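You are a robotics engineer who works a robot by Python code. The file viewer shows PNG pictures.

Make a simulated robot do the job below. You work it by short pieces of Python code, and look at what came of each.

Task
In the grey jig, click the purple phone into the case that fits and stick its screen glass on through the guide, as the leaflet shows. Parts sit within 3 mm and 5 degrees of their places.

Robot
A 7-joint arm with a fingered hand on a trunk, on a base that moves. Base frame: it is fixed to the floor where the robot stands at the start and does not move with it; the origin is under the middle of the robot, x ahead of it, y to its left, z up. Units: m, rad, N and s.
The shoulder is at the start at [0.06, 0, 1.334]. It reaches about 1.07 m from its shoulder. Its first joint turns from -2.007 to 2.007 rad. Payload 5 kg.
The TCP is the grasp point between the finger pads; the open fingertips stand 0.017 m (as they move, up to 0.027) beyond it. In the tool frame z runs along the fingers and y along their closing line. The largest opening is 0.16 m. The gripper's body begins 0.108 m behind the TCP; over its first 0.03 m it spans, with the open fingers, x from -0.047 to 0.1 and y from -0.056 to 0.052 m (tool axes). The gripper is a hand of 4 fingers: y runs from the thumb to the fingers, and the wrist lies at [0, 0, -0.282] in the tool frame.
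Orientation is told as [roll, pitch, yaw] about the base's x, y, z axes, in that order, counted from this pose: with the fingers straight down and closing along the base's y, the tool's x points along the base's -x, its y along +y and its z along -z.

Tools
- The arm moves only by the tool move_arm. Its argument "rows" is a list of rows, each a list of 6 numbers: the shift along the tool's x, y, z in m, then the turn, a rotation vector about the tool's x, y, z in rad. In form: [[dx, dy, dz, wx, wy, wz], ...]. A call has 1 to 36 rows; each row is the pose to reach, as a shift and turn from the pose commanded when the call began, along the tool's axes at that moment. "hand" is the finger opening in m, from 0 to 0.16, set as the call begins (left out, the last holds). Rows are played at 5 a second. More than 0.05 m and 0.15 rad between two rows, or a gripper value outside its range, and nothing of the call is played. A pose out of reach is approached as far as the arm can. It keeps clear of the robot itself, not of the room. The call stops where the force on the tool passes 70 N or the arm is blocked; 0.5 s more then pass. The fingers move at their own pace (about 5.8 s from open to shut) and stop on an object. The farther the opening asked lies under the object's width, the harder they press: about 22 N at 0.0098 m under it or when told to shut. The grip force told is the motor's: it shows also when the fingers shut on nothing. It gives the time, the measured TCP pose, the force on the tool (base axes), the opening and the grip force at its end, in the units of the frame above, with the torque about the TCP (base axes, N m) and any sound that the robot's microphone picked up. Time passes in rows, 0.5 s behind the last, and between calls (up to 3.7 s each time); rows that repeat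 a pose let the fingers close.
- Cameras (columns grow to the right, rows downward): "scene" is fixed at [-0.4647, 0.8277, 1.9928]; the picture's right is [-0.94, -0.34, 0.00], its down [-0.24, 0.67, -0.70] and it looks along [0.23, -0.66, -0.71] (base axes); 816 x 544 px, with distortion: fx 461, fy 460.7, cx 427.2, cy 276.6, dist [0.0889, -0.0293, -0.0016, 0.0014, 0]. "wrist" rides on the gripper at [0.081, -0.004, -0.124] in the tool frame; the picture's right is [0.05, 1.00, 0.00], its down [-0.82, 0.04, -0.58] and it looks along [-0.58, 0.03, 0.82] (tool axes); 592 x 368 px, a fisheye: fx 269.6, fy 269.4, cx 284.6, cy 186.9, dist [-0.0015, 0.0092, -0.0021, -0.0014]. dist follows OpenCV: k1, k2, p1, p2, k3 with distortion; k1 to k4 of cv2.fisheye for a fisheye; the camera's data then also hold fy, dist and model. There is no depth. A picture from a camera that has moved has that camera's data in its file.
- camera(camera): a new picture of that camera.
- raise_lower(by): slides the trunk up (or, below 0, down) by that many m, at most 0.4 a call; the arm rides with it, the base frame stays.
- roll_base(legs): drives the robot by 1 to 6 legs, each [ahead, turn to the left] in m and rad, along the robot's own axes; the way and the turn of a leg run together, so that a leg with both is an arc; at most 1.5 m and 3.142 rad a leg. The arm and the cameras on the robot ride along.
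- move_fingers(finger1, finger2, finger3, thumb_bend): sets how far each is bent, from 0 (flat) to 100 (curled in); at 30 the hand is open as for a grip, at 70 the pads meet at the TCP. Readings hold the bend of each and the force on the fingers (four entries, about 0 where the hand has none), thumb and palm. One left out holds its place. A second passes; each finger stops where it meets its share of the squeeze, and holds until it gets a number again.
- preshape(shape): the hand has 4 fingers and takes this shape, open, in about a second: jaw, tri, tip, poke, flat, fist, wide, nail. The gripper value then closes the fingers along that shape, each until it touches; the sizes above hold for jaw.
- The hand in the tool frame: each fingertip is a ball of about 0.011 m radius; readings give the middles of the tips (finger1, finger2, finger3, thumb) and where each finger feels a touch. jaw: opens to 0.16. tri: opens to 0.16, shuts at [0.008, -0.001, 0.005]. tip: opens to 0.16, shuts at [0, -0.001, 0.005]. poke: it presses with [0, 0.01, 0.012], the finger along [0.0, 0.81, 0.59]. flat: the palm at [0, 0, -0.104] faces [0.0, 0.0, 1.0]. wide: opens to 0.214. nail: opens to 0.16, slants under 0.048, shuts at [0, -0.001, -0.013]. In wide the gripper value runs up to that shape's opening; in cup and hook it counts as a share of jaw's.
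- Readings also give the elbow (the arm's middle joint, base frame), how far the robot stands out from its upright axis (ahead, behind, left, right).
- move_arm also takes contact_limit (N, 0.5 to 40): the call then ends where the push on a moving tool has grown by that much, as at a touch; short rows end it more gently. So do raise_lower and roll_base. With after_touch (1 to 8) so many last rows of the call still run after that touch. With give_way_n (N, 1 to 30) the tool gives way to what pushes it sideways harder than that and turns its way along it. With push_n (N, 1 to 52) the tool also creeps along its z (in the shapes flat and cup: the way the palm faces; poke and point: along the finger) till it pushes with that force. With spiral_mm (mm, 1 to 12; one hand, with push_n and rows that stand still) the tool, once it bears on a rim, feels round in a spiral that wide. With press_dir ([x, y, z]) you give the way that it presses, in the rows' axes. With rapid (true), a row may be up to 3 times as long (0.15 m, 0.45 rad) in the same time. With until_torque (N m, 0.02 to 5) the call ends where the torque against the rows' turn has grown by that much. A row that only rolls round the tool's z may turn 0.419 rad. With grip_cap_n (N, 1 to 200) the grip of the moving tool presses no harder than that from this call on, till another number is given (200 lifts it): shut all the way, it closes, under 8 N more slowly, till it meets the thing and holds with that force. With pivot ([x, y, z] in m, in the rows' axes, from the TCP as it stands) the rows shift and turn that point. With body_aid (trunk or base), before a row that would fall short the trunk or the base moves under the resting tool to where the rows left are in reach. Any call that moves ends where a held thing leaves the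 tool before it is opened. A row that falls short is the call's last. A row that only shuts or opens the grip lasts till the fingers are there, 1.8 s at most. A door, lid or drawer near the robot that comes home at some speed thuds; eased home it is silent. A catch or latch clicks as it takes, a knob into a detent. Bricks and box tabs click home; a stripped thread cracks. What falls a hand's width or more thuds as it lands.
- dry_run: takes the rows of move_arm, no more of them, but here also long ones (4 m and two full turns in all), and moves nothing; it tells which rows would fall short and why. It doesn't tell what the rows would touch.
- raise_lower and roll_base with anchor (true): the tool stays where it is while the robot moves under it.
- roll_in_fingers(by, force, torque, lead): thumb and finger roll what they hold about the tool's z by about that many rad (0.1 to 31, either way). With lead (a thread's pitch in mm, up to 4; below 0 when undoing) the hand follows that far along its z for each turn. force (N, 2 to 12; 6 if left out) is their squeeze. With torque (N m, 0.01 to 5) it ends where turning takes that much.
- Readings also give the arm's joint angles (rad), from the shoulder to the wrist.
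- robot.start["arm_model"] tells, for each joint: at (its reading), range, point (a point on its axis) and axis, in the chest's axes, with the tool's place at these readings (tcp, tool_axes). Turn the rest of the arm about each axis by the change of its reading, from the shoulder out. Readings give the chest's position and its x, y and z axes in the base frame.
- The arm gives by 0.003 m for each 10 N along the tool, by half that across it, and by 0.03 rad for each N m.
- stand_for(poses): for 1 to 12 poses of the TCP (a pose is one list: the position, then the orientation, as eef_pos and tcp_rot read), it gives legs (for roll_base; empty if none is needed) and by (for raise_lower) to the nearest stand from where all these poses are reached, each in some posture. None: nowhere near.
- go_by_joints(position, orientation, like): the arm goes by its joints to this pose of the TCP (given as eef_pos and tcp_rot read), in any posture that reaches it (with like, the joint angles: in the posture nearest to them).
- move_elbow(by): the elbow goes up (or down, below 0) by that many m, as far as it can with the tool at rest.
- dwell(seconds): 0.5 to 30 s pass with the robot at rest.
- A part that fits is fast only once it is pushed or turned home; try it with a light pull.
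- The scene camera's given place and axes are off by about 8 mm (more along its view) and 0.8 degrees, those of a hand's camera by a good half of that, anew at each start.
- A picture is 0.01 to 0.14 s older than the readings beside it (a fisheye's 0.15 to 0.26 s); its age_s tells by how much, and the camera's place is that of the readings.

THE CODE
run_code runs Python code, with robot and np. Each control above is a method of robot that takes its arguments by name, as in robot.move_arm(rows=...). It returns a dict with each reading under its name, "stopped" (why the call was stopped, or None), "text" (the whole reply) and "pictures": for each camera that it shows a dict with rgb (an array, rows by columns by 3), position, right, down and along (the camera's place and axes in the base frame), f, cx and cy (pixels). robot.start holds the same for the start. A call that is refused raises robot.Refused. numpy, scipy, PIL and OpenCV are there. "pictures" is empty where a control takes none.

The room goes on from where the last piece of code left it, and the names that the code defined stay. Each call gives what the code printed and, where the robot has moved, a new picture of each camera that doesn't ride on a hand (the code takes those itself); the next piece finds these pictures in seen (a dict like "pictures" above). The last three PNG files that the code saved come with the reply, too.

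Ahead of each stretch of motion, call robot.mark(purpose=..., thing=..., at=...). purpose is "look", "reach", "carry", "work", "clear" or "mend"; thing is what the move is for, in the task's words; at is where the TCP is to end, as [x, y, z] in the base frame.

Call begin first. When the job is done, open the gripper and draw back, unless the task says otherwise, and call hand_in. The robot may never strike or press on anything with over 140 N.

Request:
begin()

```text
The code runs in /workdir/runs/start0.
time_s: 0.0
eef_pos: [0.388, -0.3376, 1.0351]
tcp_rot: [-0.001, 0.0, 0.002]
contact_force: [-0.1, -0.6, 0.3]
moment: [0.02, 0.02, 0.01]
finger_gap: 0.1601
grasp_force: 0.0
shape: jaw
bend: [30.0, 30.0, 30.0, 30.0]
finger forces: [0.0, 0.1, 0.0, 0.1, 0.0, 0.0]
fingertips: [[0.0291, 0.09, 0.007], [-0.0007, 0.0902, 0.0065], [-0.03, 0.0902, 0.0074], [0.0, -0.0917, 0.0044]]
joint angles: [0.976, 0.579, 0.206, 2.053, -0.382, 0.616, -2.337]
elbow: [0.2041, -0.1968, 1.6381]
trunk travel left (down, up): [-0.943, 0.047]
robot x, y, heading: [-0.0012, 0.001, 0.003]
stands out: [0.456, 0.302, 0.345, 0.446]
chest position: [0.0016, 0.0006, 1.3334]
chest axes: [[1.0, 0.0, 0.0], [0.0, 1.0, 0.0001], [0.0, -0.0001, 1.0]]
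at 0 s; pictures: scene
```

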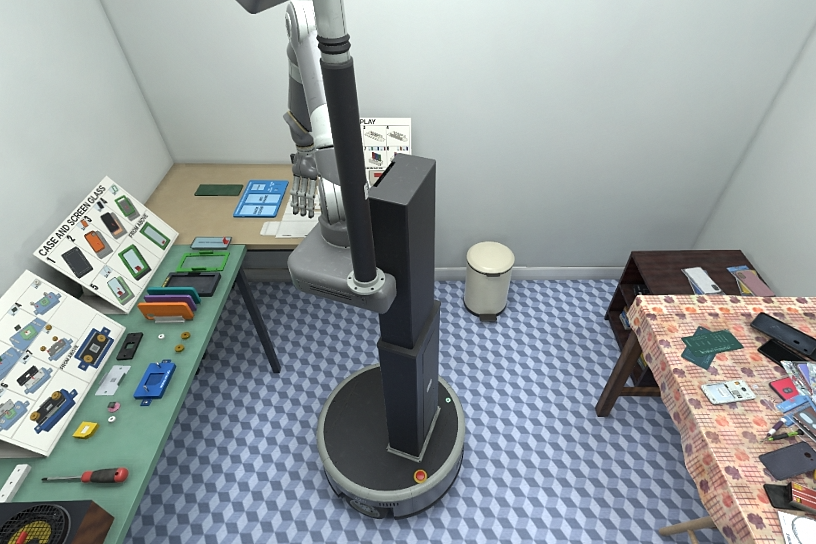

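```python
from PIL import Image
import cv2
print({k:v for k,v in robot.start.items() if k not in('pictures',)})
s=robot.camera(camera='scene')['pictures']['scene']
w=robot.camera(camera='wrist')['pictures']['wrist']
print({k:v for k,v in s.items() if k!='rgb'});print({k:v for k,v in w.items() if k!='rgb'})
def crop(p,box,k,name):
    im=Image.fromarray(p['rgb'] if isinstance(p,dict) else p).crop(box)
    im=im.resize((int(im.width*k),int(im.height*k)),Image.BICUBIC); im.save(name)
crop(s,(20,160,260,340),5,'a.png')
crop(w,(0,0,592,368),2,'b.png')
```

```text
{'stopped': None, 'text': 'time_s: 0.0\neef_pos: [0.388, -0.3376, 1.0351]\ntcp_rot: [-0.001, 0.0, 0.002]\ncontact_force: [-0.1, -0.6, 0.3]\nmoment: [0.02, 0.02, 0.01]\nfinger_gap: 0.1601\ngrasp_force: 0.0\nshape: jaw\nbend: [30.0, 30.0, 30.0, 30.0]\nfinger forces: [0.0, 0.1, 0.0, 0.1, 0.0, 0.0]\nfingertips: [[0.0291, 0.09, 0.007], [-0.0007, 0.0902, 0.0065], [-0.03, 0.0902, 0.0074], [0.0, -0.0917, 0.0044]]\njoint angles: [0.976, 0.579, 0.206, 2.053, -0.382, 0.616, -2.337]\nelbow: [0.2041, -0.1968, 1.6381]\ntrunk travel left (down, up): [-0.943, 0.047]\nrobot x, y, heading: [-0.0012, 0.001, 0.003]\nstands out: [0.456, 0.302, 0.345, 0.446]\nchest position: [0.0016, 0.0006, 1.3334]\nchest axes: [[1.0, 0.0, 0.0], [0.0, 1.0, 0.0001], [0.0, -0.0001, 1.0]]', 'time_s': 0.0, 'eef_pos': [0.388, -0.3376, 1.0351], 'tcp_rot': [-0.001, 0.0, 0.002], 'contact_force': [-0.1, -0.6, 0.3], 'moment': [0.02, 0.02, 0.01], 'finger_gap': 0.1601, 'grasp_force': 0.0, 'shape': 'jaw', 'bend': [30.0, 30.0, 30.0, 30.0], 'finger forces': [0.0, 0.1, 0.0, 0.1, 0.0, 0.0], 'fingertips': [[0.0291, 0.09, 0.007], [-0.0007, 0.0902, 0.0065], [-0.03, 0.0902, 0.0074], [0.0, -0.0917, 0.0044]], 'joint angles': [0.976, 0.579, 0.206, 2.053, -0.382, 0.616, -2.337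], 'elbow': [0.2041, -0.1968, 1.6381], 'trunk travel left (down, up)': [-0.943, 0.047], 'robot x, y, heading': [-0.0012, 0.001, 0.003], 'stands out': [0.456, 0.302, 0.345, 0.446], 'chest position': [0.0016, 0.0006, 1.3334], 'chest axes': [[1.0, 0.0, 0.0], [0.0, 1.0, 0.0001], [0.0, -0.0001, 1.0]], 'arm_model': {'at': [0.97651, 0.57927, 0.20665, 2.05198, -0.38153, 0.61575, -2.33769], 'range': [[-1.95477, 1.95477], [-0.31416, 2.70526], [-2.56563, 2.56563], [0.03491, 2.56563], [-2.86234, 2.86234], [-2.86234, 2.86234], [-3.00197, 3.00197]], 'point': [[0.06, 0.0001, -0.0999], [0.0599, 0.0001, 0.0001], [0.0955, -0.0526, 0.0972], [0.2034, -0.1977, 0.3027], [0.2779, -0.2603, 0.2137], [0.3889, -0.3378, -0.0168], [0.3889, -0.3378, -0.0868]], 'axis': [[0.0, -0.0001, -1.0], [0.8285, 0.5599, 0.0], [0.3065, -0.4535, 0.8369], [0.7147, 0.6903, 0.1123], [0.4154, -0.2898, -0.8622], [0.6008, 0.6235, -0.5002], [0.0, -0.0001, -1.0]], 'slides': [False, False, False, False, False, False, False], 'tcp': [0.389, -0.3378, -0.2985], 'tool_axes': [[-1.0, 0.0, 0.0], [0.0, 1.0, -0.0001], [0.0, -0.0001, -1.0]]}}
{'position': array([-0.4647,  0.8277,  1.9928]), 'right': array([-0.9419, -0.3359,  0.    ]), 'down': array([-0.2399,  0.6729, -0.6997]), 'along': array([ 0.235 , -0.6591, -0.7144]), 'f': 461.0, 'cx': 427.2, 'cy': 276.6, 'fy': 460.7, 'dist': array([ 0.0889, -0.0293, -0.0016,  0.0014,  0.    ]), 'model': 'radial', 'age_s': 0.128}
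{'position': array([ 0.3082, -0.3413,  1.1567]), 'right': array([-5.200e-02,  9.987e-01, -2.000e-04]), 'down': array([0.8151, 0.0426, 0.5777]), 'along': array([ 0.577 ,  0.0299, -0.8162]), 'f': 269.6, 'cx': 284.6, 'cy': 186.9, 'fy': 269.4, 'dist': array([-0.0015,  0.0092, -0.0021, -0.0014]), 'model': 'fisheye', 'age_s': 0.218}
at 0 s; pictures: a.png, b.png
```

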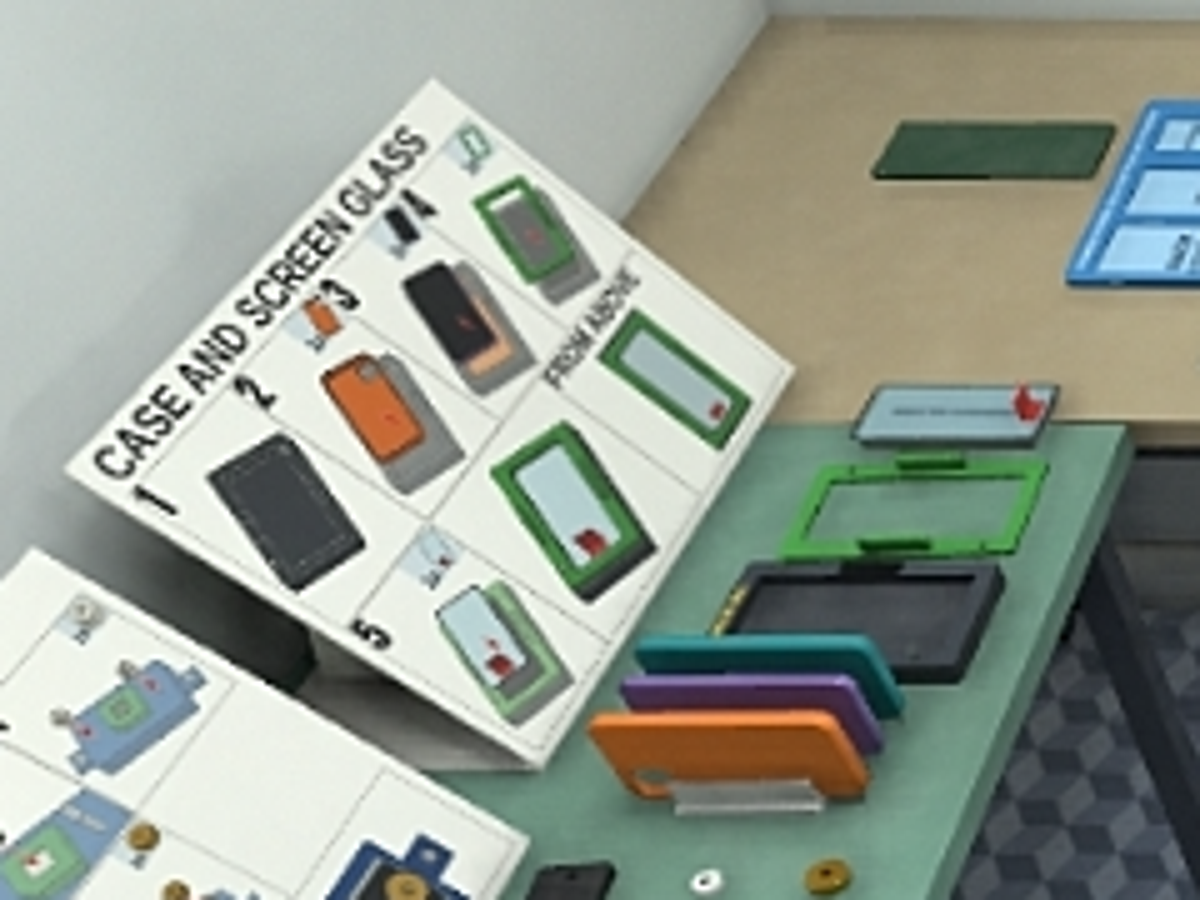

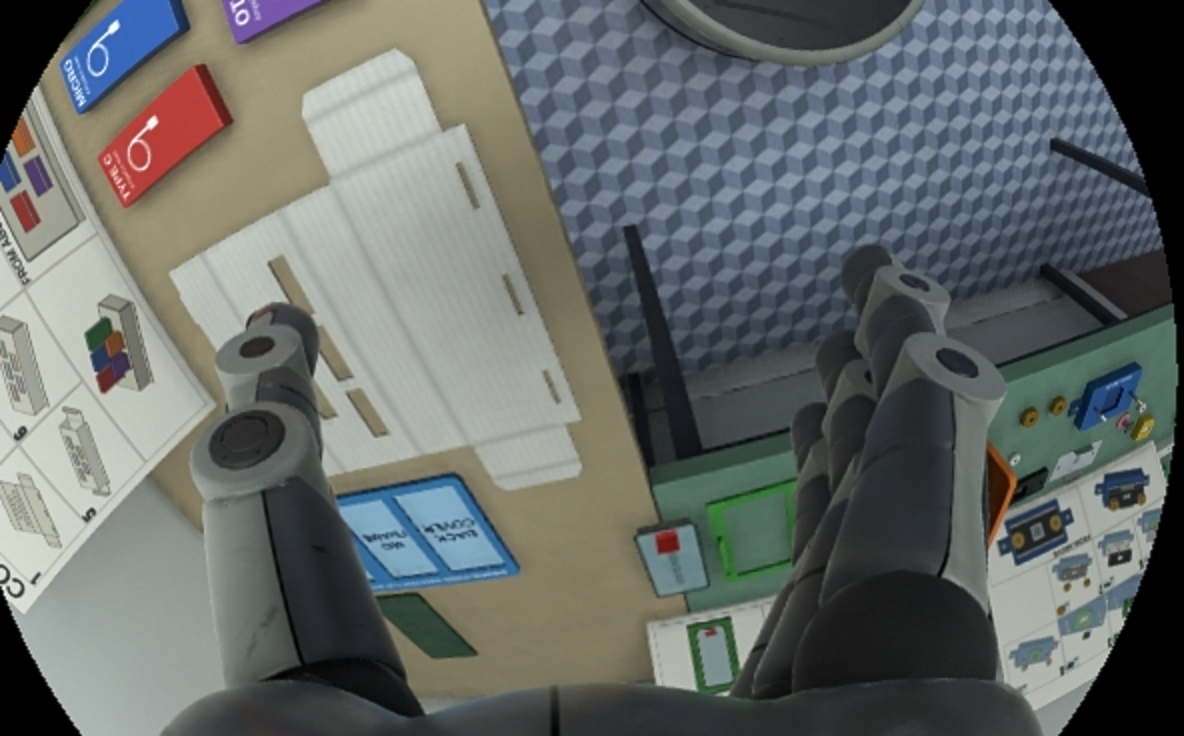

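```python
def K(p): return np.array([[p['f'],0,p['cx']],[0,p['fy'],p['cy']],[0,0,1.]])
def Rc(p): return np.stack([p['right'],p['down'],p['along']],1)
def ray(p,uv):
    uv=np.array(uv,float).reshape(-1,1,2)
    if p['model']=='fisheye': 
        xd=(uv[:,0,0]-p['cx'])/p['f']; yd=(uv[:,0,1]-p['cy'])/p['fy']
        td=np.hypot(xd,yd); t=td.copy(); k=p['dist']
        for i in range(20): t=td/(1+k[0]*t**2+k[1]*t**4+k[2]*t**6+k[3]*t**8)
        s_=np.sin(t)/np.maximum(td,1e-9)
        d=np.stack([xd*s_,yd*s_,np.cos(t)],1)
    else:
        n=cv2.undistortPoints(uv,K(p),np.array(p['dist']))[:,0]
        d=np.c_[n,np.ones(len(n))]
    d=d@Rc(p).T
    return d/np.linalg.norm(d,axis=1)[:,None]
def proj(p,P):
    P=np.array(P,float).reshape(-1,3); q=(P-p['position'])@Rc(p); k=p['dist']
    if p['model']=='fisheye':
        r=np.hypot(q[:,0],q[:,1]); t=np.arctan2(r,q[:,2]); td=t*(1+k[0]*t**2+k[1]*t**4+k[2]*t**6+k[3]*t**8)
        s_=td/np.maximum(r,1e-9); x=q[:,0]*s_; y=q[:,1]*s_
    else:
        a=q[:,0]/q[:,2]; b=q[:,1]/q[:,2]; r2=a*a+b*b; c=1+k[0]*r2+k[1]*r2**2+k[4]*r2**3
        x=a*c+2*k[2]*a*b+k[3]*(r2+2*a*a); y=b*c+k[2]*(r2+2*b*b)+2*k[3]*a*b
    return np.stack([x*p['f']+p['cx'],y*p['fy']+p['cy']],1)
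def onz(p,uv,z):
    d=ray(p,uv); t=(z-p['position'][2])/d[:,2]; return p['position']+d*t[:,None]
def tri(*obs):
    A=np.zeros((3,3));b=np.zeros(3)
    for p,uv in obs:
        d=ray(p,uv)[0]; M=np.eye(3)-np.outer(d,d); A+=M;b+=M@p['position']
    X=np.linalg.solve(A,b)
    return X,[np.round(proj(p,X)[0]-uv,1) for p,uv in obs]
np.set_printoptions(precision=4,suppress=True,linewidth=160)
def shot(cam,n=6):
    ps=[robot.camera(camera=cam)['pictures'][cam] for i in range(n)]
    p=dict(ps[-1]); p['f32']=np.mean([q['rgb'].astype(np.float32) for q in ps],0); p['rgb']=p['f32'].round().astype(np.uint8); return p
s0=shot('scene',10); w0=shot('wrist',6)
print(np.abs(s0['f32']-s['rgb']).mean())
# table corner, red tab, guide corners
print(tri((s0,(20+1130/5,160+425/5)),(w0,(648/2,471/2))))
print(tri((s0,(20+1027/5,160+408/5)),(w0,(667/2,543/2))))
print(tri((s0,(20+1048/5,160+461/5)),(w0,(707/2,506/2))))
print(tri((s0,(20+822/5,160+463/5)),(w0,(725/2,582/2))))
print(tri((s0,(20+795/5,160+370/5)),(w0,(647/2,622/2))))
src=np.float32([(20+65/5,160+468/5),(20+433/5,160+78/5),(20+795/5,160+370/5),(20+538/5,160+770/5)])-0.4
H=cv2.getPerspectiveTransform(src,np.float32([(0,0),(1400,0),(1400,950),(0,950)]))
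Image.fromarray(cv2.warpPerspective(s0['rgb'],H,(1400,950),flags=cv2.INTER_LANCZOS4)).save('a.png')
crop(s0,(125,225,255,335),9,'b.png')
```

```text
0.7442553
(array([ 0.6904, -0.2393,  0.7621]), [array([-2.4, -2.2]), array([ 0.5, -5.9])])
(array([ 0.7555, -0.2092,  0.7958]), [array([-3.5, -4.3]), array([ 1.8, -9.3])])
(array([ 0.7153, -0.1723,  0.7802]), [array([-3.5, -3.6]), array([ 1.1, -8.6])])
(array([ 0.8655, -0.1112,  0.7834]), [array([-2.8, -3.6]), array([ 1.3, -6.2])])
(array([ 0.9582, -0.1958,  0.7855]), [array([-2.6, -4.3]), array([ 2. , -6.3])])
at 0 s; pictures: a.png, b.png
```

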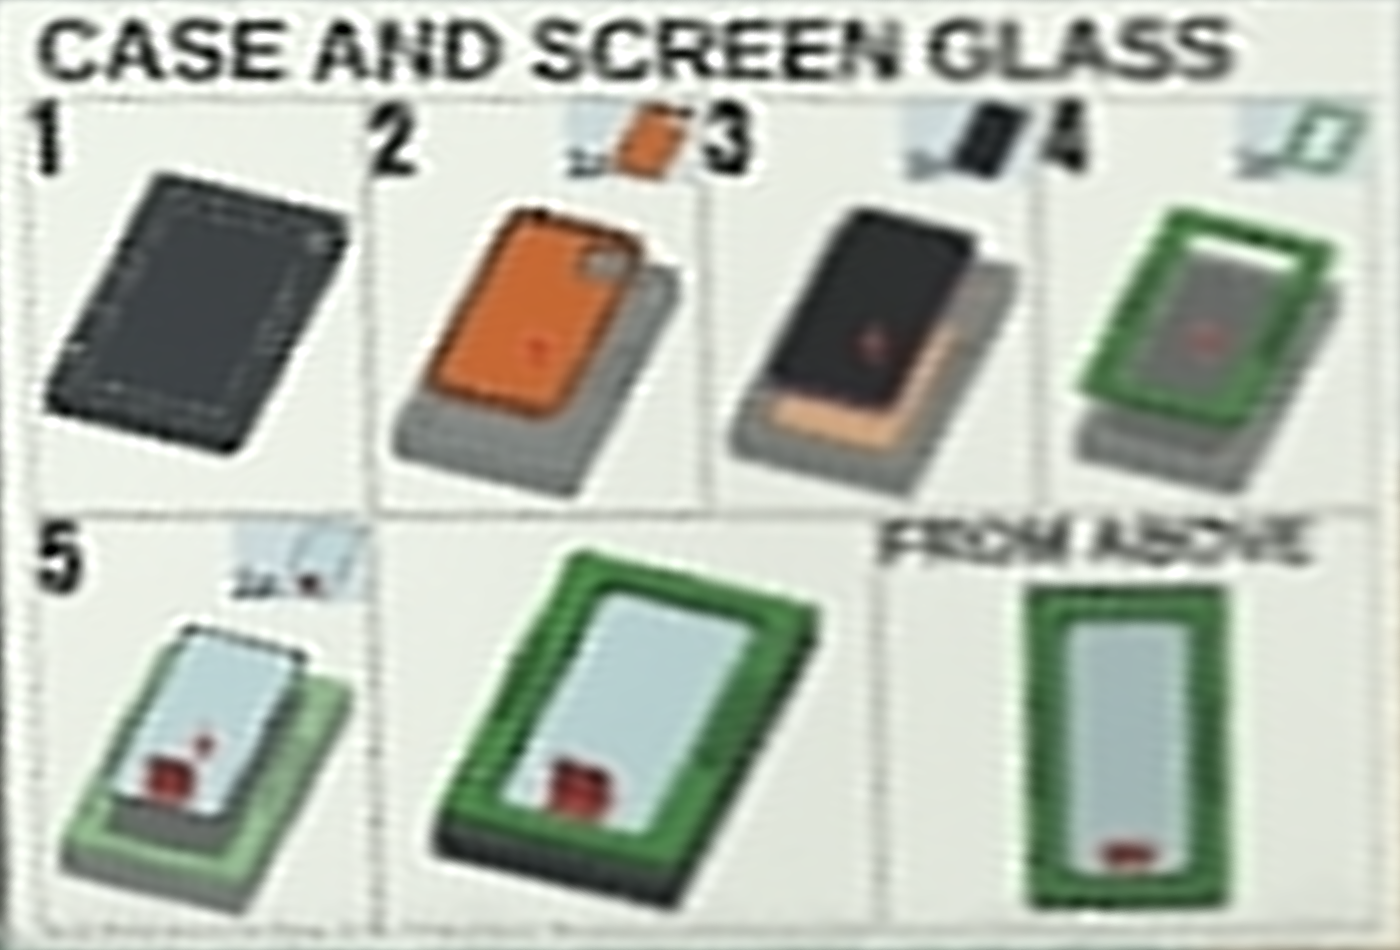

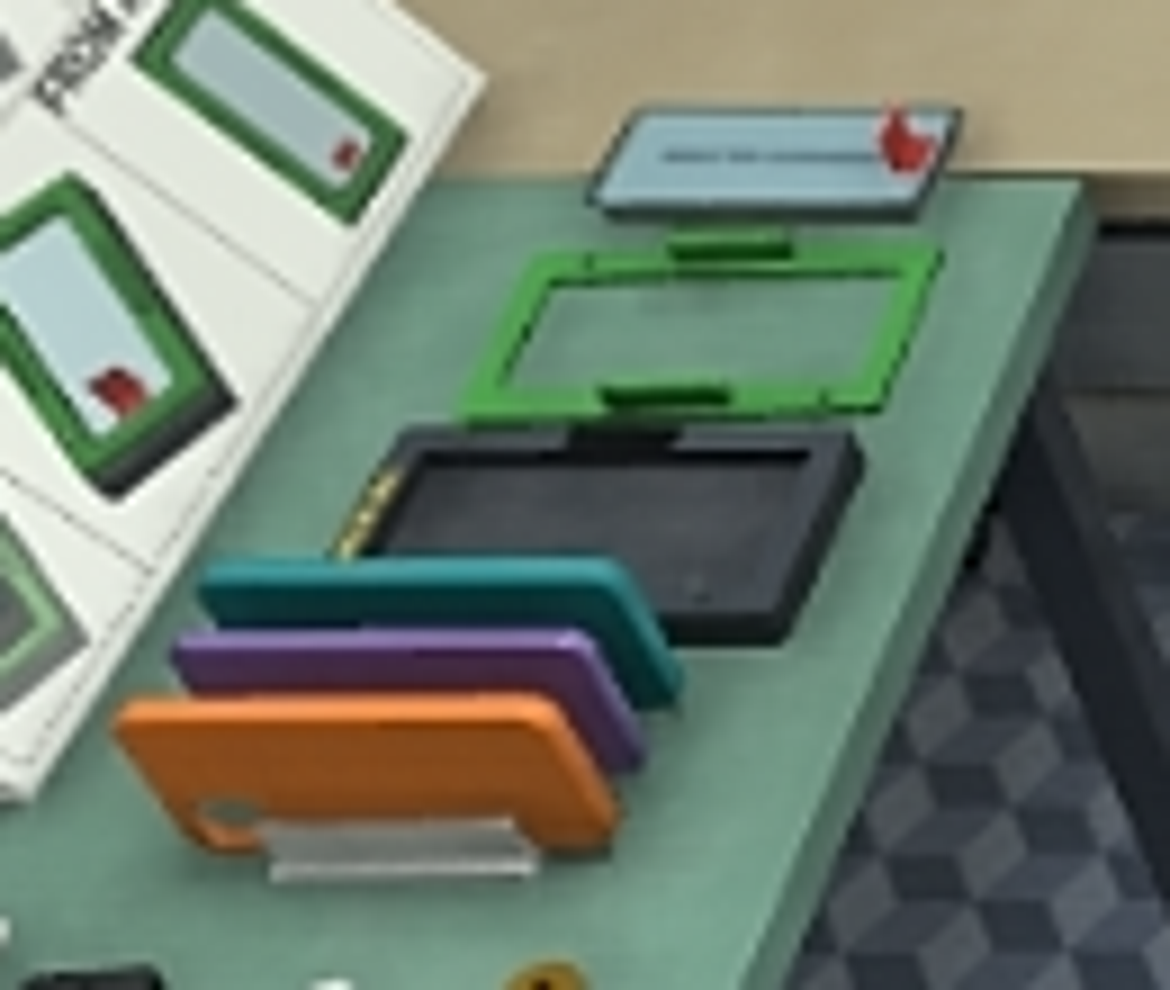

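```python
def c9(x,y): return (125+(x+.5)/9-.5,225+(y+.5)/9-.5)
zt=0.77
e=onz(s0,[c9(1085,178),c9(740,988),(100,543)],zt); print(e)
d=e[1]-e[0]; th=np.arctan2(-d[0],d[1]); print(np.degrees(th))
def Rz(a): return np.array([[np.cos(a),-np.sin(a),0],[np.sin(a),np.cos(a),0],[0,0,1]])
T=Rz(th)
for n,pts,z in [('edge',[(1085,178),(740,988)],zt),('glass',[(640,108),(962,108),(918,205),(588,205)],zt+.012),('guide',[(533,250),(942,243),(882,405),(457,413)],zt+.004),
  ('jig',[(402,428),(850,425),(778,612)],zt+.018),('orange top',[(112,705),(555,700)],zt+.08),('orange bot',[(195,855),(625,850)],zt+.005),('phone top',[(170,640),(590,635)],zt+.075),('teal top',[(197,570),(625,565)],zt+.085),('rack',[(272,880),(535,876)],zt)]:
    print(n,(onz(s0,[c9(*p) for p in pts],z)@T).round(3).tolist())
print(onz(s0,[(20+795/5,160+370/5),(20+538/5,160+770/5)],zt)@T)
crop(s0,(230,0,480,330),3.5,'a.png')
```

```text
[[ 0.6719 -0.2266  0.77  ]
 [ 0.5251  0.1894  0.77  ]
 [ 0.3585  0.7625  0.77  ]]
19.44776736705001
edge [[0.558, -0.437, 0.77], [0.558, 0.004, 0.77]]
glass [[0.753, -0.468, 0.782], [0.616, -0.469, 0.782], [0.616, -0.406, 0.782], [0.753, -0.404, 0.782]]
guide [[0.771, -0.384, 0.774], [0.604, -0.391, 0.774], [0.599, -0.292, 0.774], [0.766, -0.286, 0.774]]
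jig [[0.773, -0.264, 0.788], [0.599, -0.266, 0.788], [0.594, -0.164, 0.788]]
orange top [[0.77, -0.062, 0.85], [0.619, -0.064, 0.85]]
orange bot [[0.77, -0.055, 0.775], [0.618, -0.056, 0.775]]
phone top [[0.768, -0.098, 0.845], [0.621, -0.1, 0.845]]
teal top [[0.765, -0.123, 0.855], [0.614, -0.126, 0.855]]
rack [[0.742, -0.047, 0.77], [0.649, -0.048, 0.77]]
[[ 0.8316 -0.496   0.77  ]
 [ 0.8441 -0.0826  0.77  ]]
at 0 s; pictures: a.png
```

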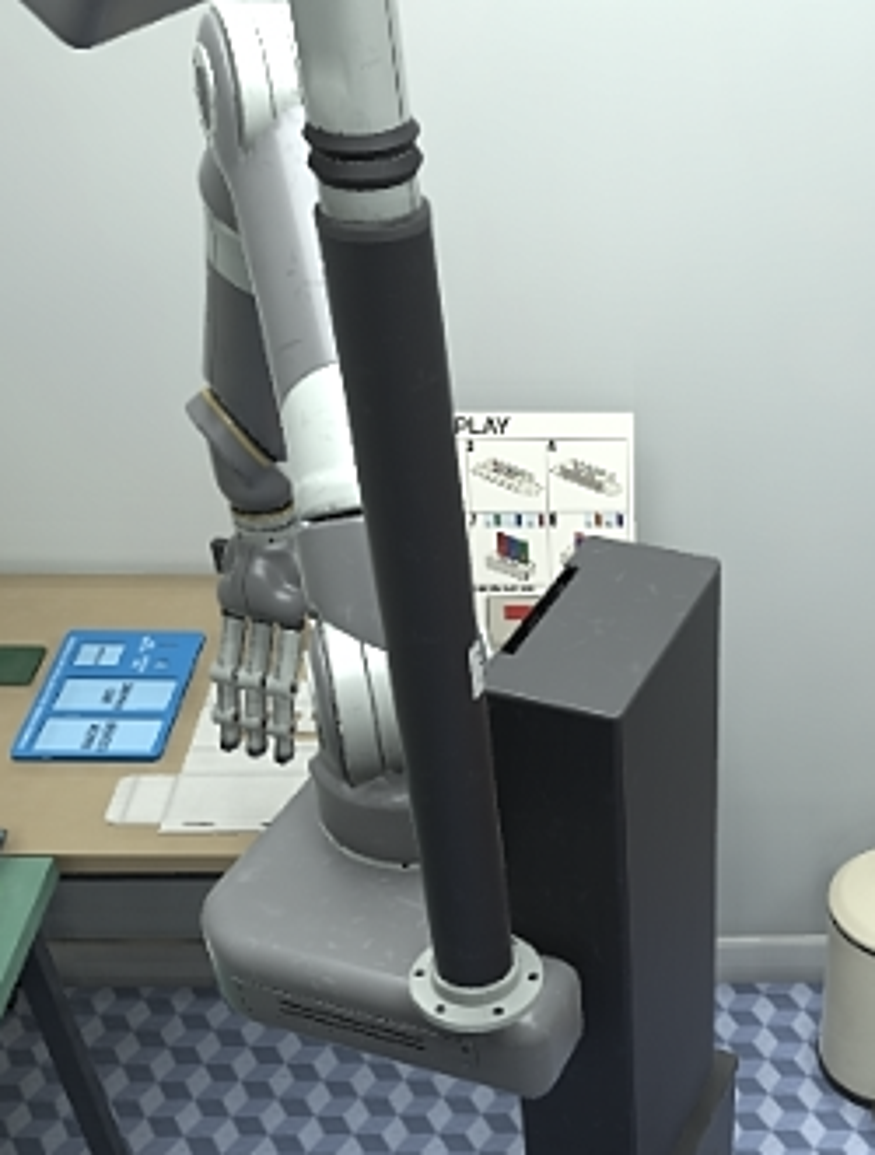

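```python
from scipy.spatial.transform import Rotation as Ro, Slerp
r=robot.camera(camera='wrist'); print(r.keys()); print(r['text'])
R0=np.diag([-1.,1,-1])
def Rof(r): return Ro.from_euler('xyz',r['tcp_rot']).as_matrix()@R0
def rpy(R): return Ro.from_matrix(R@R0).as_euler('xyz')
st=robot.start
print(Rof(st).T@(w0['position']-st['eef_pos'])); print(Rof(st).T@Rc(w0))
def Rx(a): return Ro.from_rotvec([a,0,0]).as_matrix()
def Ry(a): return Ro.from_rotvec([0,a,0]).as_matrix()
def Rt(yaw_deg,tilt_deg=0,pitch_deg=0):  # in table axes; tilt>0: wrist towards -v
    return T@Rx(np.radians(tilt_deg))@Ry(np.radians(pitch_deg))@Rz(np.radians(yaw_deg))@R0
print(T.T@Rt(-90,35))
def row(p0,Ra,p,Rb): return list(Ra.T@(np.array(p)-p0))+list(Ro.from_matrix(Ra.T@Rb).as_rotvec())
p0=np.array(st['eef_pos']);Ra=Rof(st)
for sh in (0,0.15):
  for yw in (-90,90):
    off=np.array([sh,0,0])
    ps=[(T@[.69,-.2,.95]-off,Rt(yw,15)),(T@[.694,-.06,.83]-off,Rt(yw,35)),(T@[.694,-.06,.95]-off,Rt(yw,35)),(T@[.69,-.2,.80]-off,Rt(yw,-8)),(T@[.69,-.34,.78]-off,Rt(0,0)),(T@[.63,-.44,.79]-off,Rt(yw,0))]
    print(sh,yw,robot.dry_run(rows=[row(p0,Ra,*q) for q in ps])['text'])
```

```text
dict_keys(['stopped', 'text', 'taken', 'pictures'])
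taken
[ 0.0798 -0.0037 -0.1216]
[[ 0.05   -0.8152 -0.5771]
 [ 0.9988  0.0404  0.0296]
 [-0.0008 -0.5777  0.8162]]
[[-0.      1.      0.    ]
 [ 0.8192  0.      0.5736]
 [ 0.5736  0.     -0.8192]]
0 -90 every row is in reach
fingertips at the last pose, as now bent (base frame): [[0.817, -0.148, 0.783], [0.827, -0.176, 0.783], [0.837, -0.204, 0.783], [0.655, -0.236, 0.786]]
0 90 would fall short: row 1, 2, 3, 4, 6 (row 1: joint 7 at its end (1 is at the shoulder); short by 0.088 m and 0.332 rad; another posture of the arm reaches the last pose; with body_aid the robot looks for a place from which the rows are in reach)
fingertips at the last pose, as now bent (base frame): [[0.667, -0.264, 0.783], [0.657, -0.236, 0.783], [0.647, -0.207, 0.783], [0.829, -0.175, 0.786]]
0.15 -90 every row is in reach
fingertips at the last pose, as now bent (base frame): [[0.667, -0.147, 0.783], [0.677, -0.176, 0.783], [0.687, -0.204, 0.783], [0.505, -0.236, 0.786]]
0.15 90 would fall short: row 1, 2, 3, 6 (row 1: joint 7 at its end (1 is at the shoulder); short by 0.014 m and 0.07 rad; another posture of the arm reaches the last pose; with body_aid the robot looks for a place from which the rows are in reach)
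fingertips at the last pose, as now bent (base frame): [[0.517, -0.264, 0.783], [0.507, -0.235, 0.783], [0.497, -0.207, 0.783], [0.679, -0.175, 0.786]]
at 0 s; pictures: scene
```

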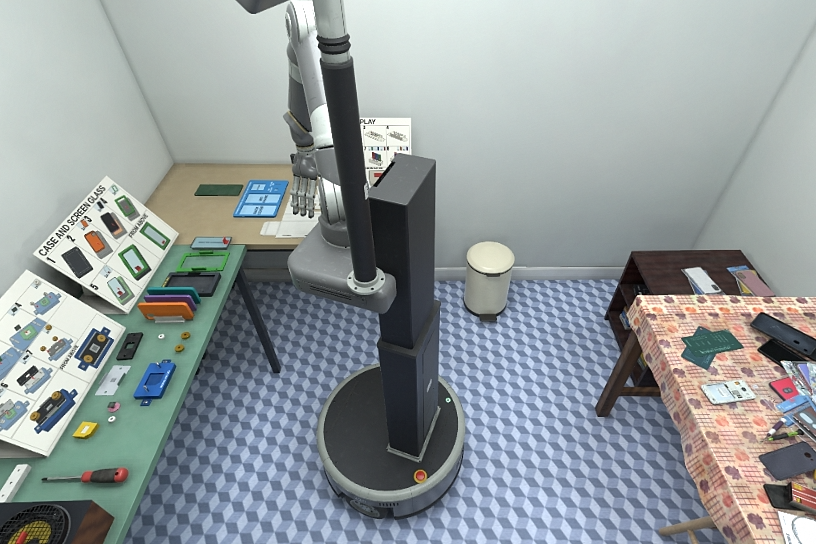

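```python
last=robot.start
LOG=[]
def show(r):
    p=np.array(r['eef_pos'])@T; R=T.T@Rof(r)
    e=Ro.from_matrix(R@R0).as_euler('zyx',degrees=True)
    print('t',r['time_s'],'uvz',p.round(4),'yaw,pitch,tilt',e.round(1),'F',(np.array(r['contact_force'])@T).round(1),'M',(np.array(r['moment'])@T).round(2),'gap',r['finger_gap'],'gf',r['grasp_force'],'ff',r['finger forces'],'stop',r['stopped'])
    ex=[l for l in r['text'].split('\n') if l.split(':')[0] not in robot.start]
    if ex: print('   ',ex)
def do(f,**kw):
    global last
    last=f(**kw); LOG.append(last); show(last); return last
def path(way,step=0.035,astep=0.12,ease=True,start=None):
    # way: list of (uvz, R base); returns rows from the measured pose
    p0=np.array(last['eef_pos']);Ra=Rof(last)
    if start is not None: p0,Ra=start
    P=[p0]+[T@np.array(w[0],float) for w in way]; Rs=[Ra]+[w[1] for w in way]
    L=[max(np.linalg.norm(P[i+1]-P[i])/step,Ro.from_matrix(Rs[i].T@Rs[i+1]).magnitude()/astep,1e-6) for i in range(len(way))]
    S=np.r_[0,np.cumsum(L)]; n=max(1,int(np.ceil(S[-1])))
    wts=np.ones(n)
    if ease and n>=3: wts=np.r_[.5,np.ones(n-1),.5]
    ss=np.cumsum(wts)/wts.sum()*S[-1]; ss[-1]=S[-1]
    sl=Slerp(S,Ro.from_matrix(Rs)); P=np.array(P)
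    return [row(p0,Ra,[np.interp(s,S,P[:,k]) for k in range(3)],sl(s).as_matrix()) for s in ss]
def go(way,step=0.035,astep=0.12,hold=0,**kw):
    rows=path(way,step,astep); rows+= [rows[-1]]*hold
    return do(robot.move_arm,rows=[[float(x) for x in r] for r in rows],**kw)
def mark(purpose,thing,uvz): robot.mark(purpose=purpose,thing=thing,at=[float(x) for x in T@np.array(uvz,float)])
W={}
def look(name,n=6,k=2.5,save='a.png'):
    robot.camera(camera='wrist')
    p=shot('wrist',n); p['r']={k_:v for k_,v in last.items() if k_!='pictures'}; W[name]=p
    print('cam in tool',Rof(last).T@(p['position']-last['eef_pos']))
    if save: crop(p,(0,0,592,368),k,save)
    return p
w0['r']={k_:v for k_,v in robot.start.items() if k_!='pictures'}; W['0']=w0
mark('reach','the case that fits',[.67,-.29,.93])
go([([.67,-.29,.93],Rt(-82,20))])
print(last['pictures'].keys())
w1=look('1')
```

```text
t 3.5 uvz [ 0.6711 -0.2918  0.9299] yaw,pitch,tilt [-82.1  -0.1  20. ] F [ 0.2 -0.3 -0.3] M [0.   0.04 0.  ] gap 0.1601 gf 0.1 ff [0.1, 0.0, 0.0, 0.0, 0.0, 0.0] stop None
    ["joints allow a turn about the tool's z of: [4.712, -2.094]"]
dict_keys([])
cam in tool [ 0.0813 -0.0027 -0.1232]
at 4 s; pictures: scene, a.png
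```

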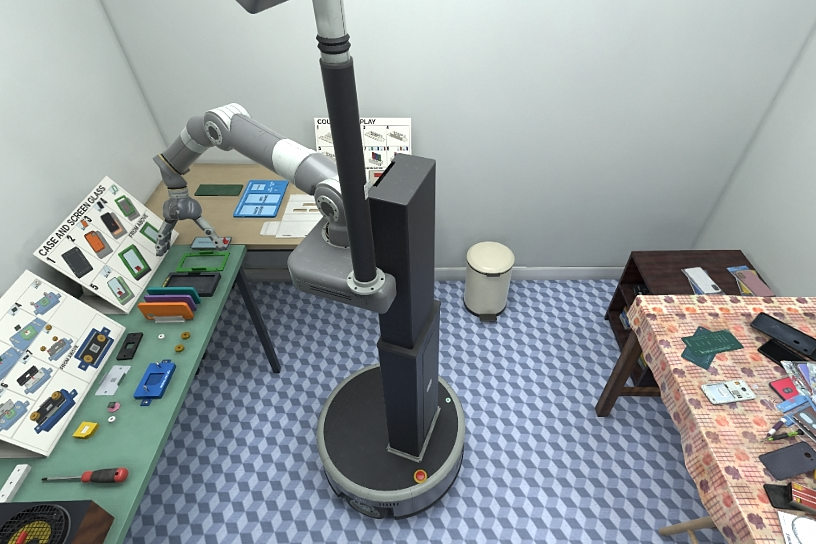

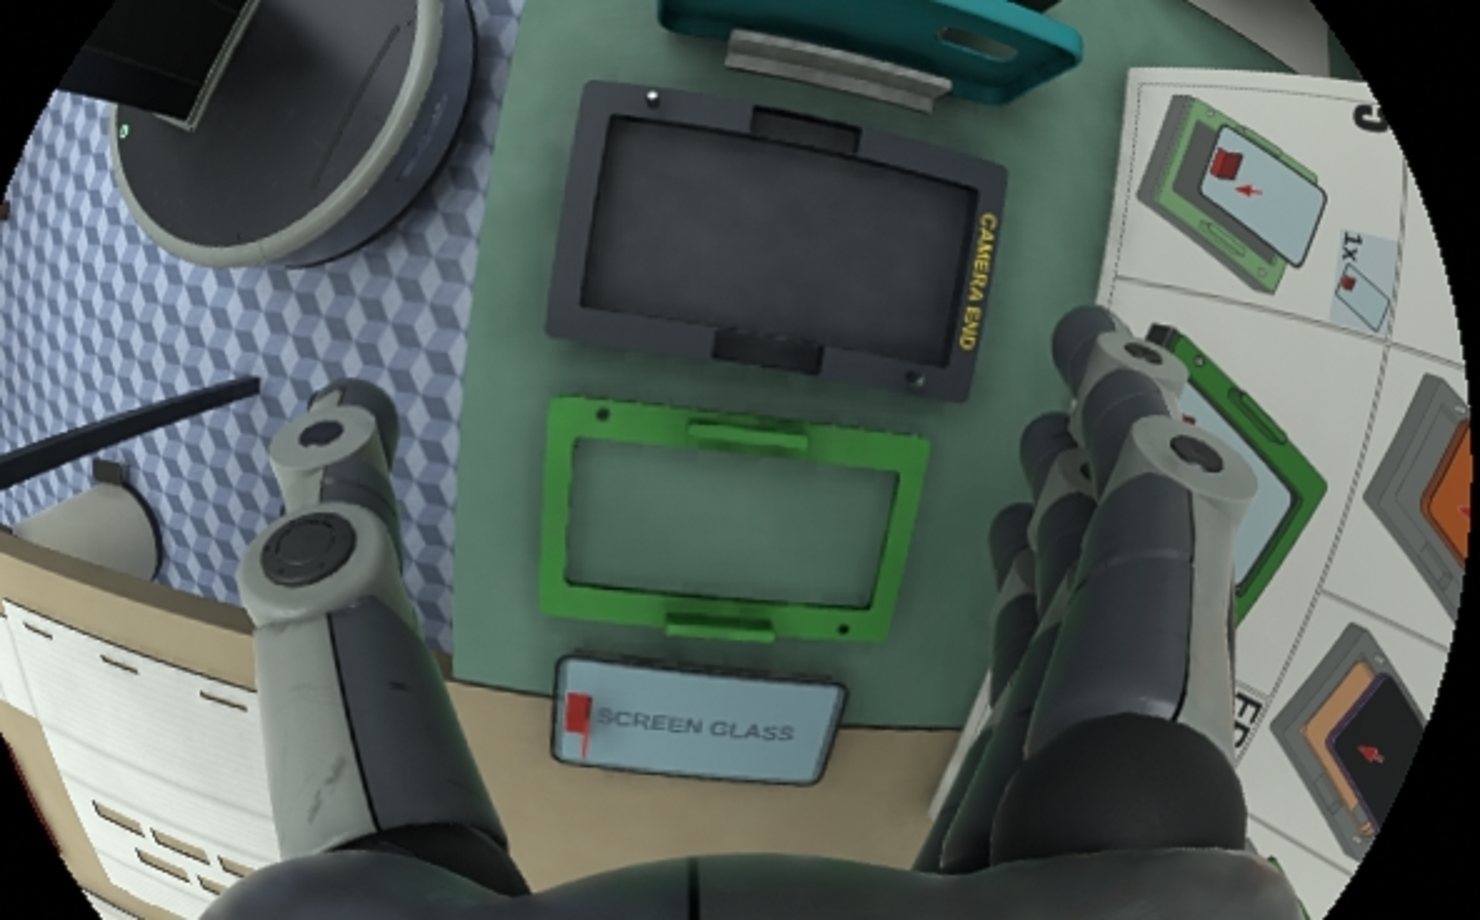

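```python
crop(w1,(205,0,445,170),6,'a.png')
crop(w1,(205,150,385,325),7,'b.png')
crop(w1,(430,20,592,360),4,'c.png')
print(last['text'])
print(Rof(last).T@Rc(w1))
```

```text
time_s: 3.5
eef_pos: [0.73, -0.0517, 0.9299]
tcp_rot: [0.051, 0.346, -1.085]
contact_force: [0.3, -0.2, -0.3]
moment: [-0.01, 0.04, 0.0]
finger_gap: 0.1601
grasp_force: 0.1
shape: jaw
bend: [30.0, 30.0, 30.0, 30.0]
finger forces: [0.1, 0.0, 0.0, 0.0, 0.0, 0.0]
fingertips: [[0.0299, 0.0903, 0.0065], [-0.0001, 0.0897, 0.0067], [-0.0303, 0.0897, 0.0065], [0.0, -0.0917, 0.0044]]
joint angles: [0.25, 1.285, 0.103, 0.951, -0.141, 1.3, -1.171]
elbow: [0.4299, -0.0894, 1.4075]
joints allow a turn about the tool's z of: [4.712, -2.094]
trunk travel left (down, up): [-0.943, 0.047]
robot x, y, heading: [-0.0012, 0.001, 0.003]
stands out: [0.84, 0.302, 0.345, 0.345]
chest position: [0.0017, 0.0007, 1.3334]
chest axes: [[1.0, 0.0, -0.0001], [0.0, 1.0, 0.0], [0.0001, 0.0, 1.0]]
[[ 0.0523 -0.8149 -0.5771]
 [ 0.9987  0.0436  0.0291]
 [ 0.0014 -0.5778  0.8161]]
at 4 s; pictures: a.png, b.png, c.png
```

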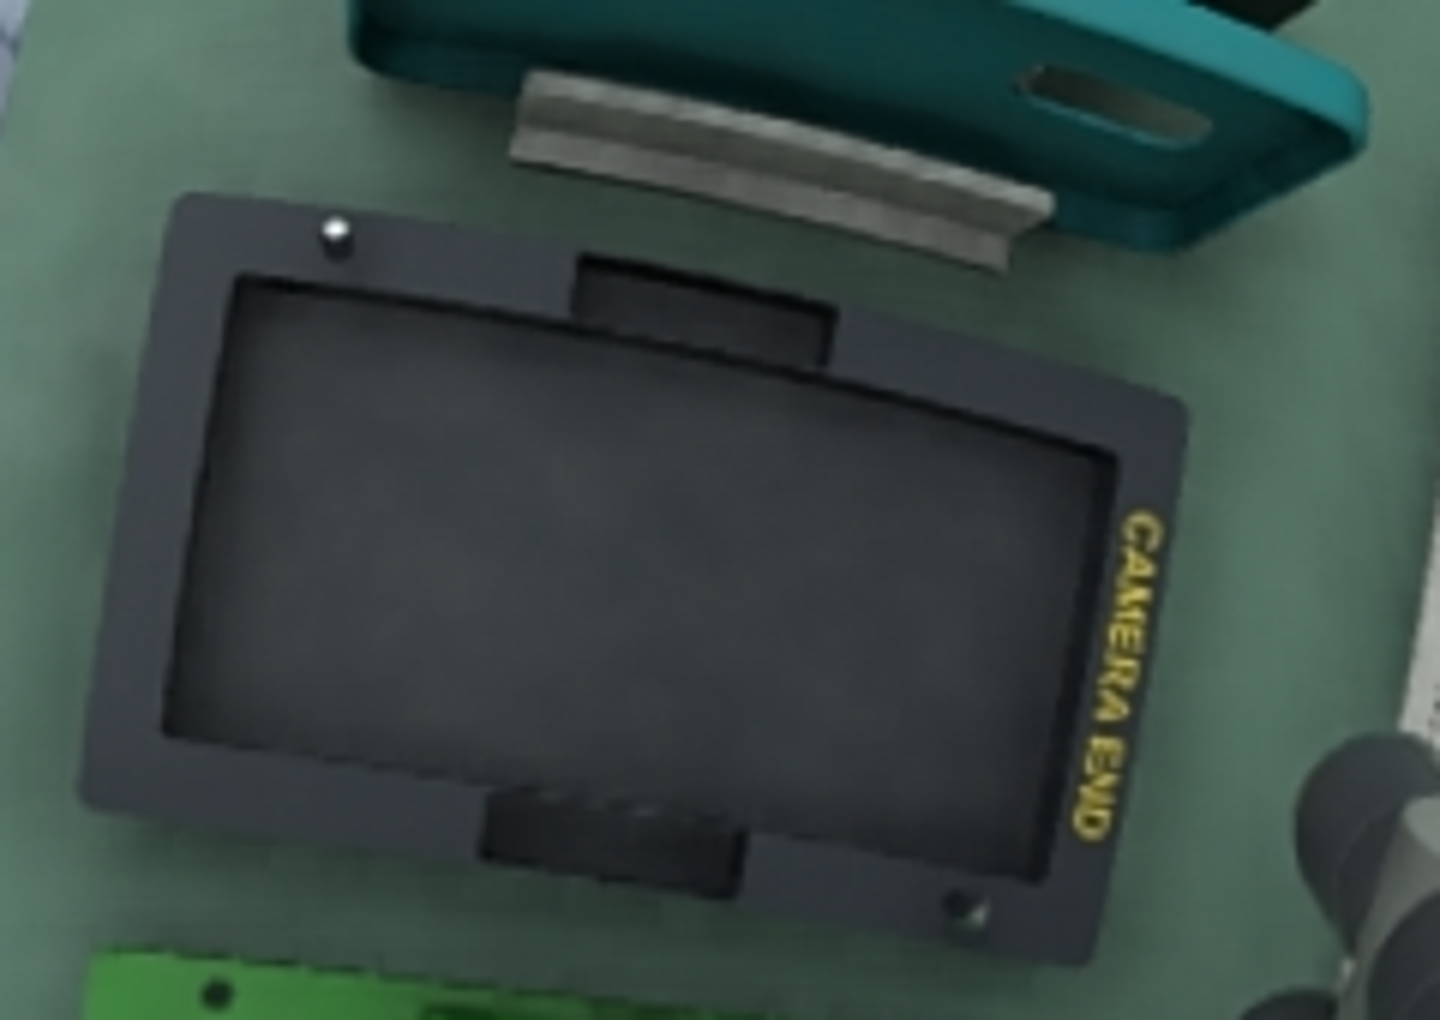

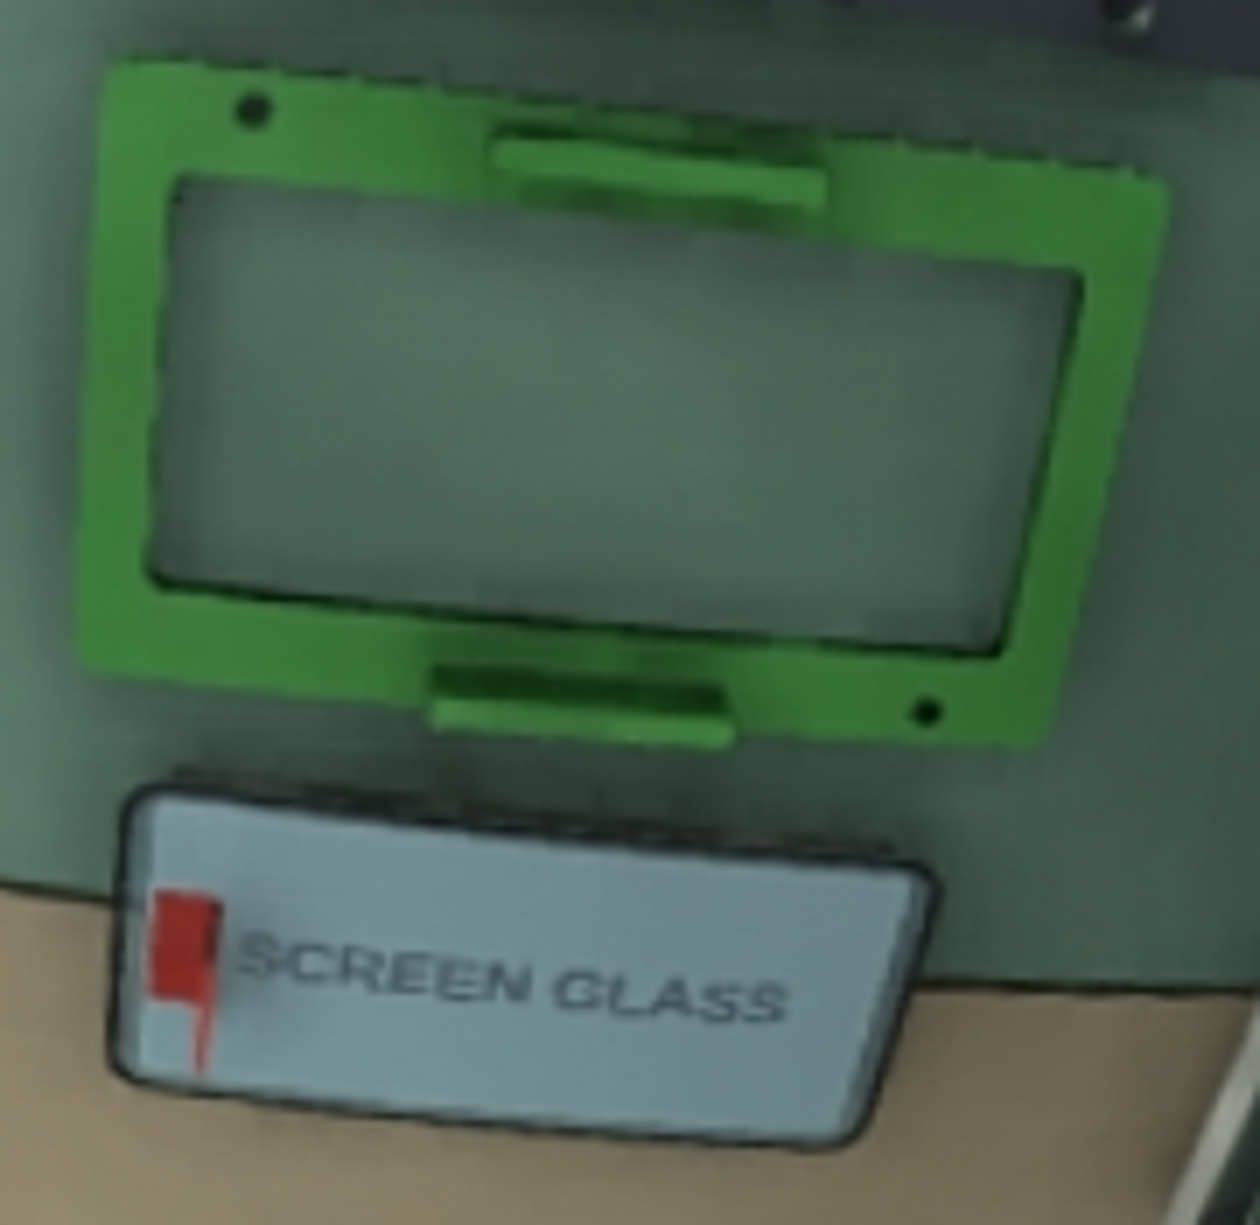

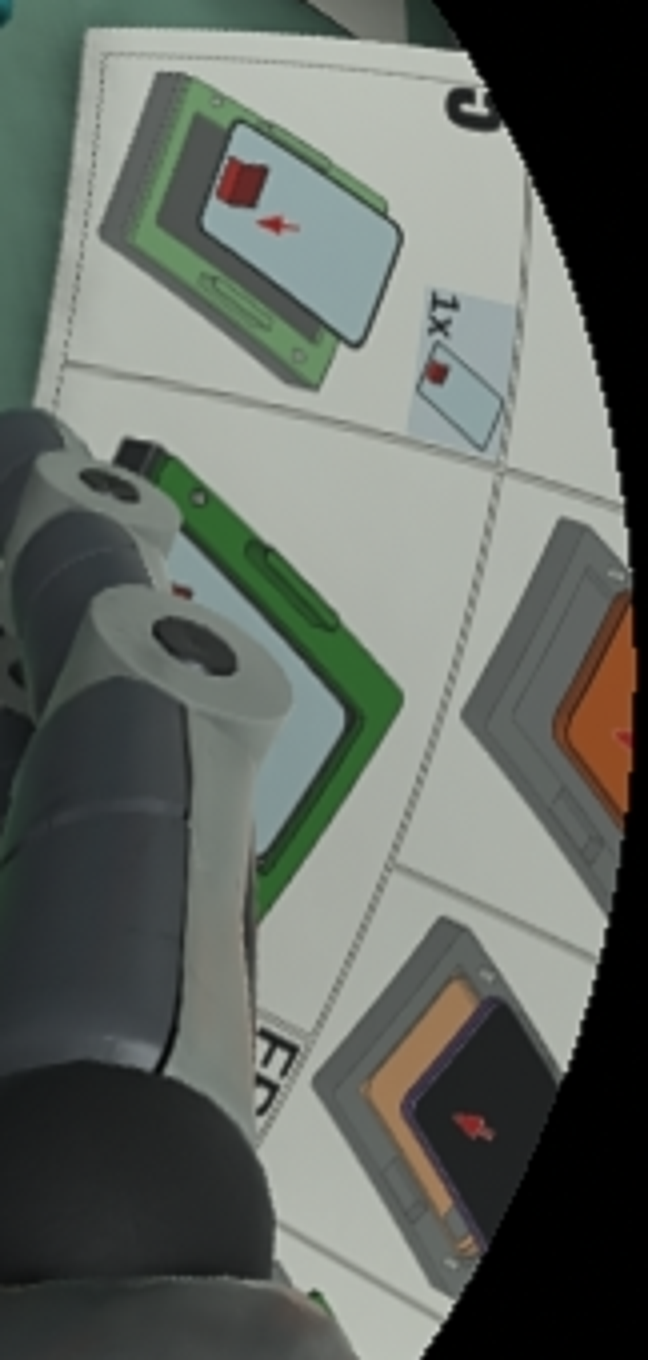

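```python
def cc(x0,y0,k): return lambda x,y:(x0+(x+.5)/k-.5,y0+(y+.5)/k-.5)
A1=cc(205,0,6);B1=cc(205,150,7);F25=cc(0,0,2.5);F2=cc(0,0,2)
def trit(*o):
    X,e=tri(*o); print((X@T).round(4),[x.tolist() for x in e]); return X@T
trit((w0,F2(648,471)),(w1,F25(453,680)))
trit((w0,F2(707,506)),(w1,B1(75,672)))
trit((w0,F2(725,582)),(w1,B1(1045,745)))
trit((w0,F2(647,622)),(w1,F25(928,812)))
for z in (.77,.78,.79):
  print((onz(w1,[A1(235,275),A1(1120,455),A1(1045,885),A1(162,737)],z)@T).round(4).tolist())
crop(w0,(300,220,420,320),9,'a.png')
```

```text
[ 0.5738 -0.4643  0.781 ] [[-2.2, 2.6], [-1.3, -5.2]]
[ 0.6211 -0.4095  0.8003] [[-0.9, 0.9], [-0.5, -2.2]]
[ 0.7865 -0.4018  0.7976] [[-0.6, 0.8], [-0.6, -2.0]]
[ 0.8493 -0.5144  0.8004] [[-0.4, 1.0], [-0.7, -1.8]]
[[0.6177, -0.1857, 0.77], [0.7931, -0.1819, 0.77], [0.795, -0.2714, 0.77], [0.6196, -0.2746, 0.77]]
[[0.619, -0.1881, 0.78], [0.7886, -0.1844, 0.78], [0.7905, -0.2709, 0.78], [0.6209, -0.2741, 0.78]]
[[0.6203, -0.1905, 0.79], [0.7841, -0.187, 0.79], [0.7859, -0.2705, 0.79], [0.6221, -0.2736, 0.79]]
at 4 s; pictures: a.png
```

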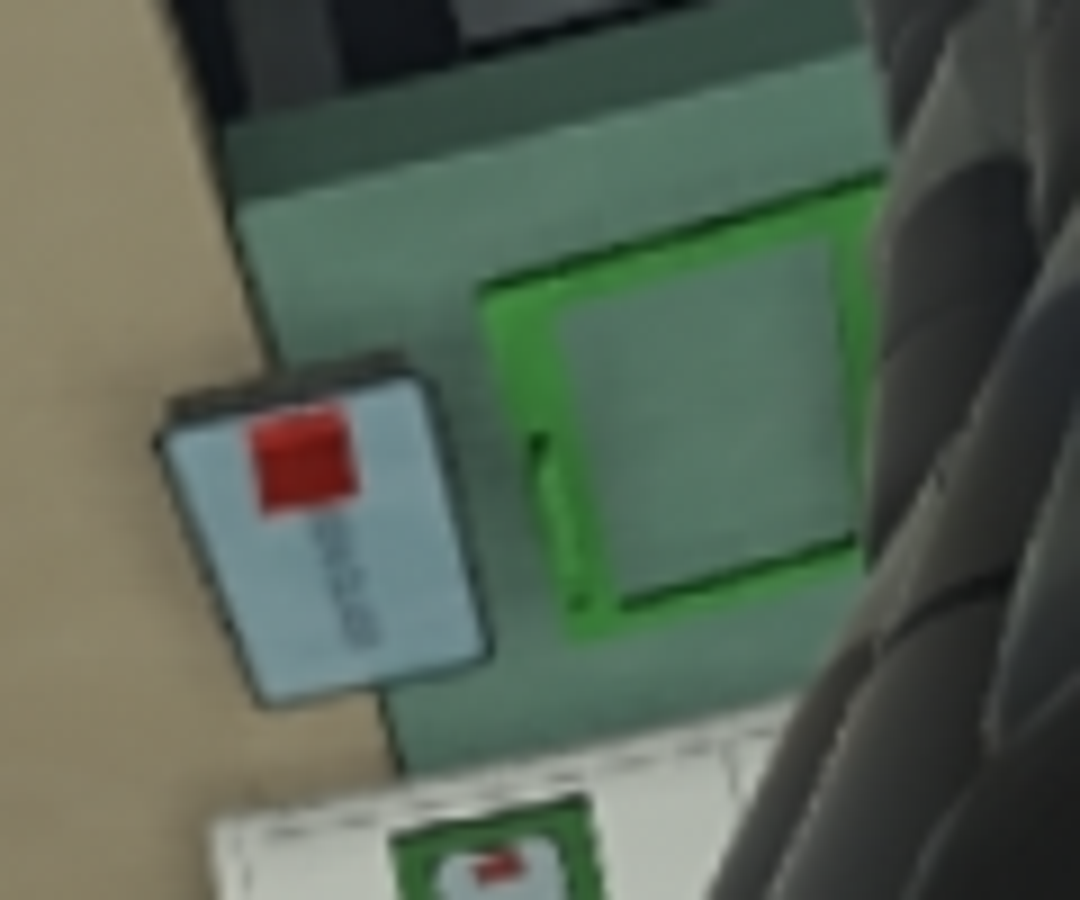

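```python
mark('reach','the case that fits',[.70,-.19,.94])
go([([.70,-.19,.94],Rt(-89,35))])
w2=look('2')
crop(w2,(170,20,420,300),4.5,'b.png')
```

```text
t 4.9 uvz [ 0.699  -0.1902  0.9412] yaw,pitch,tilt [-88.9  -0.1  34.9] F [-0.6  0.1 -0.2] M [ 0.05 -0.01  0.02] gap 0.1601 gf 0.1 ff [0.0, 0.0, 0.0, 0.1, 0.1, 0.0] stop None
    ["joints allow a turn about the tool's z of: [4.538, -2.094]"]
cam in tool [ 0.08   -0.0035 -0.1226]
at 5 s; pictures: scene, a.png, b.png
```

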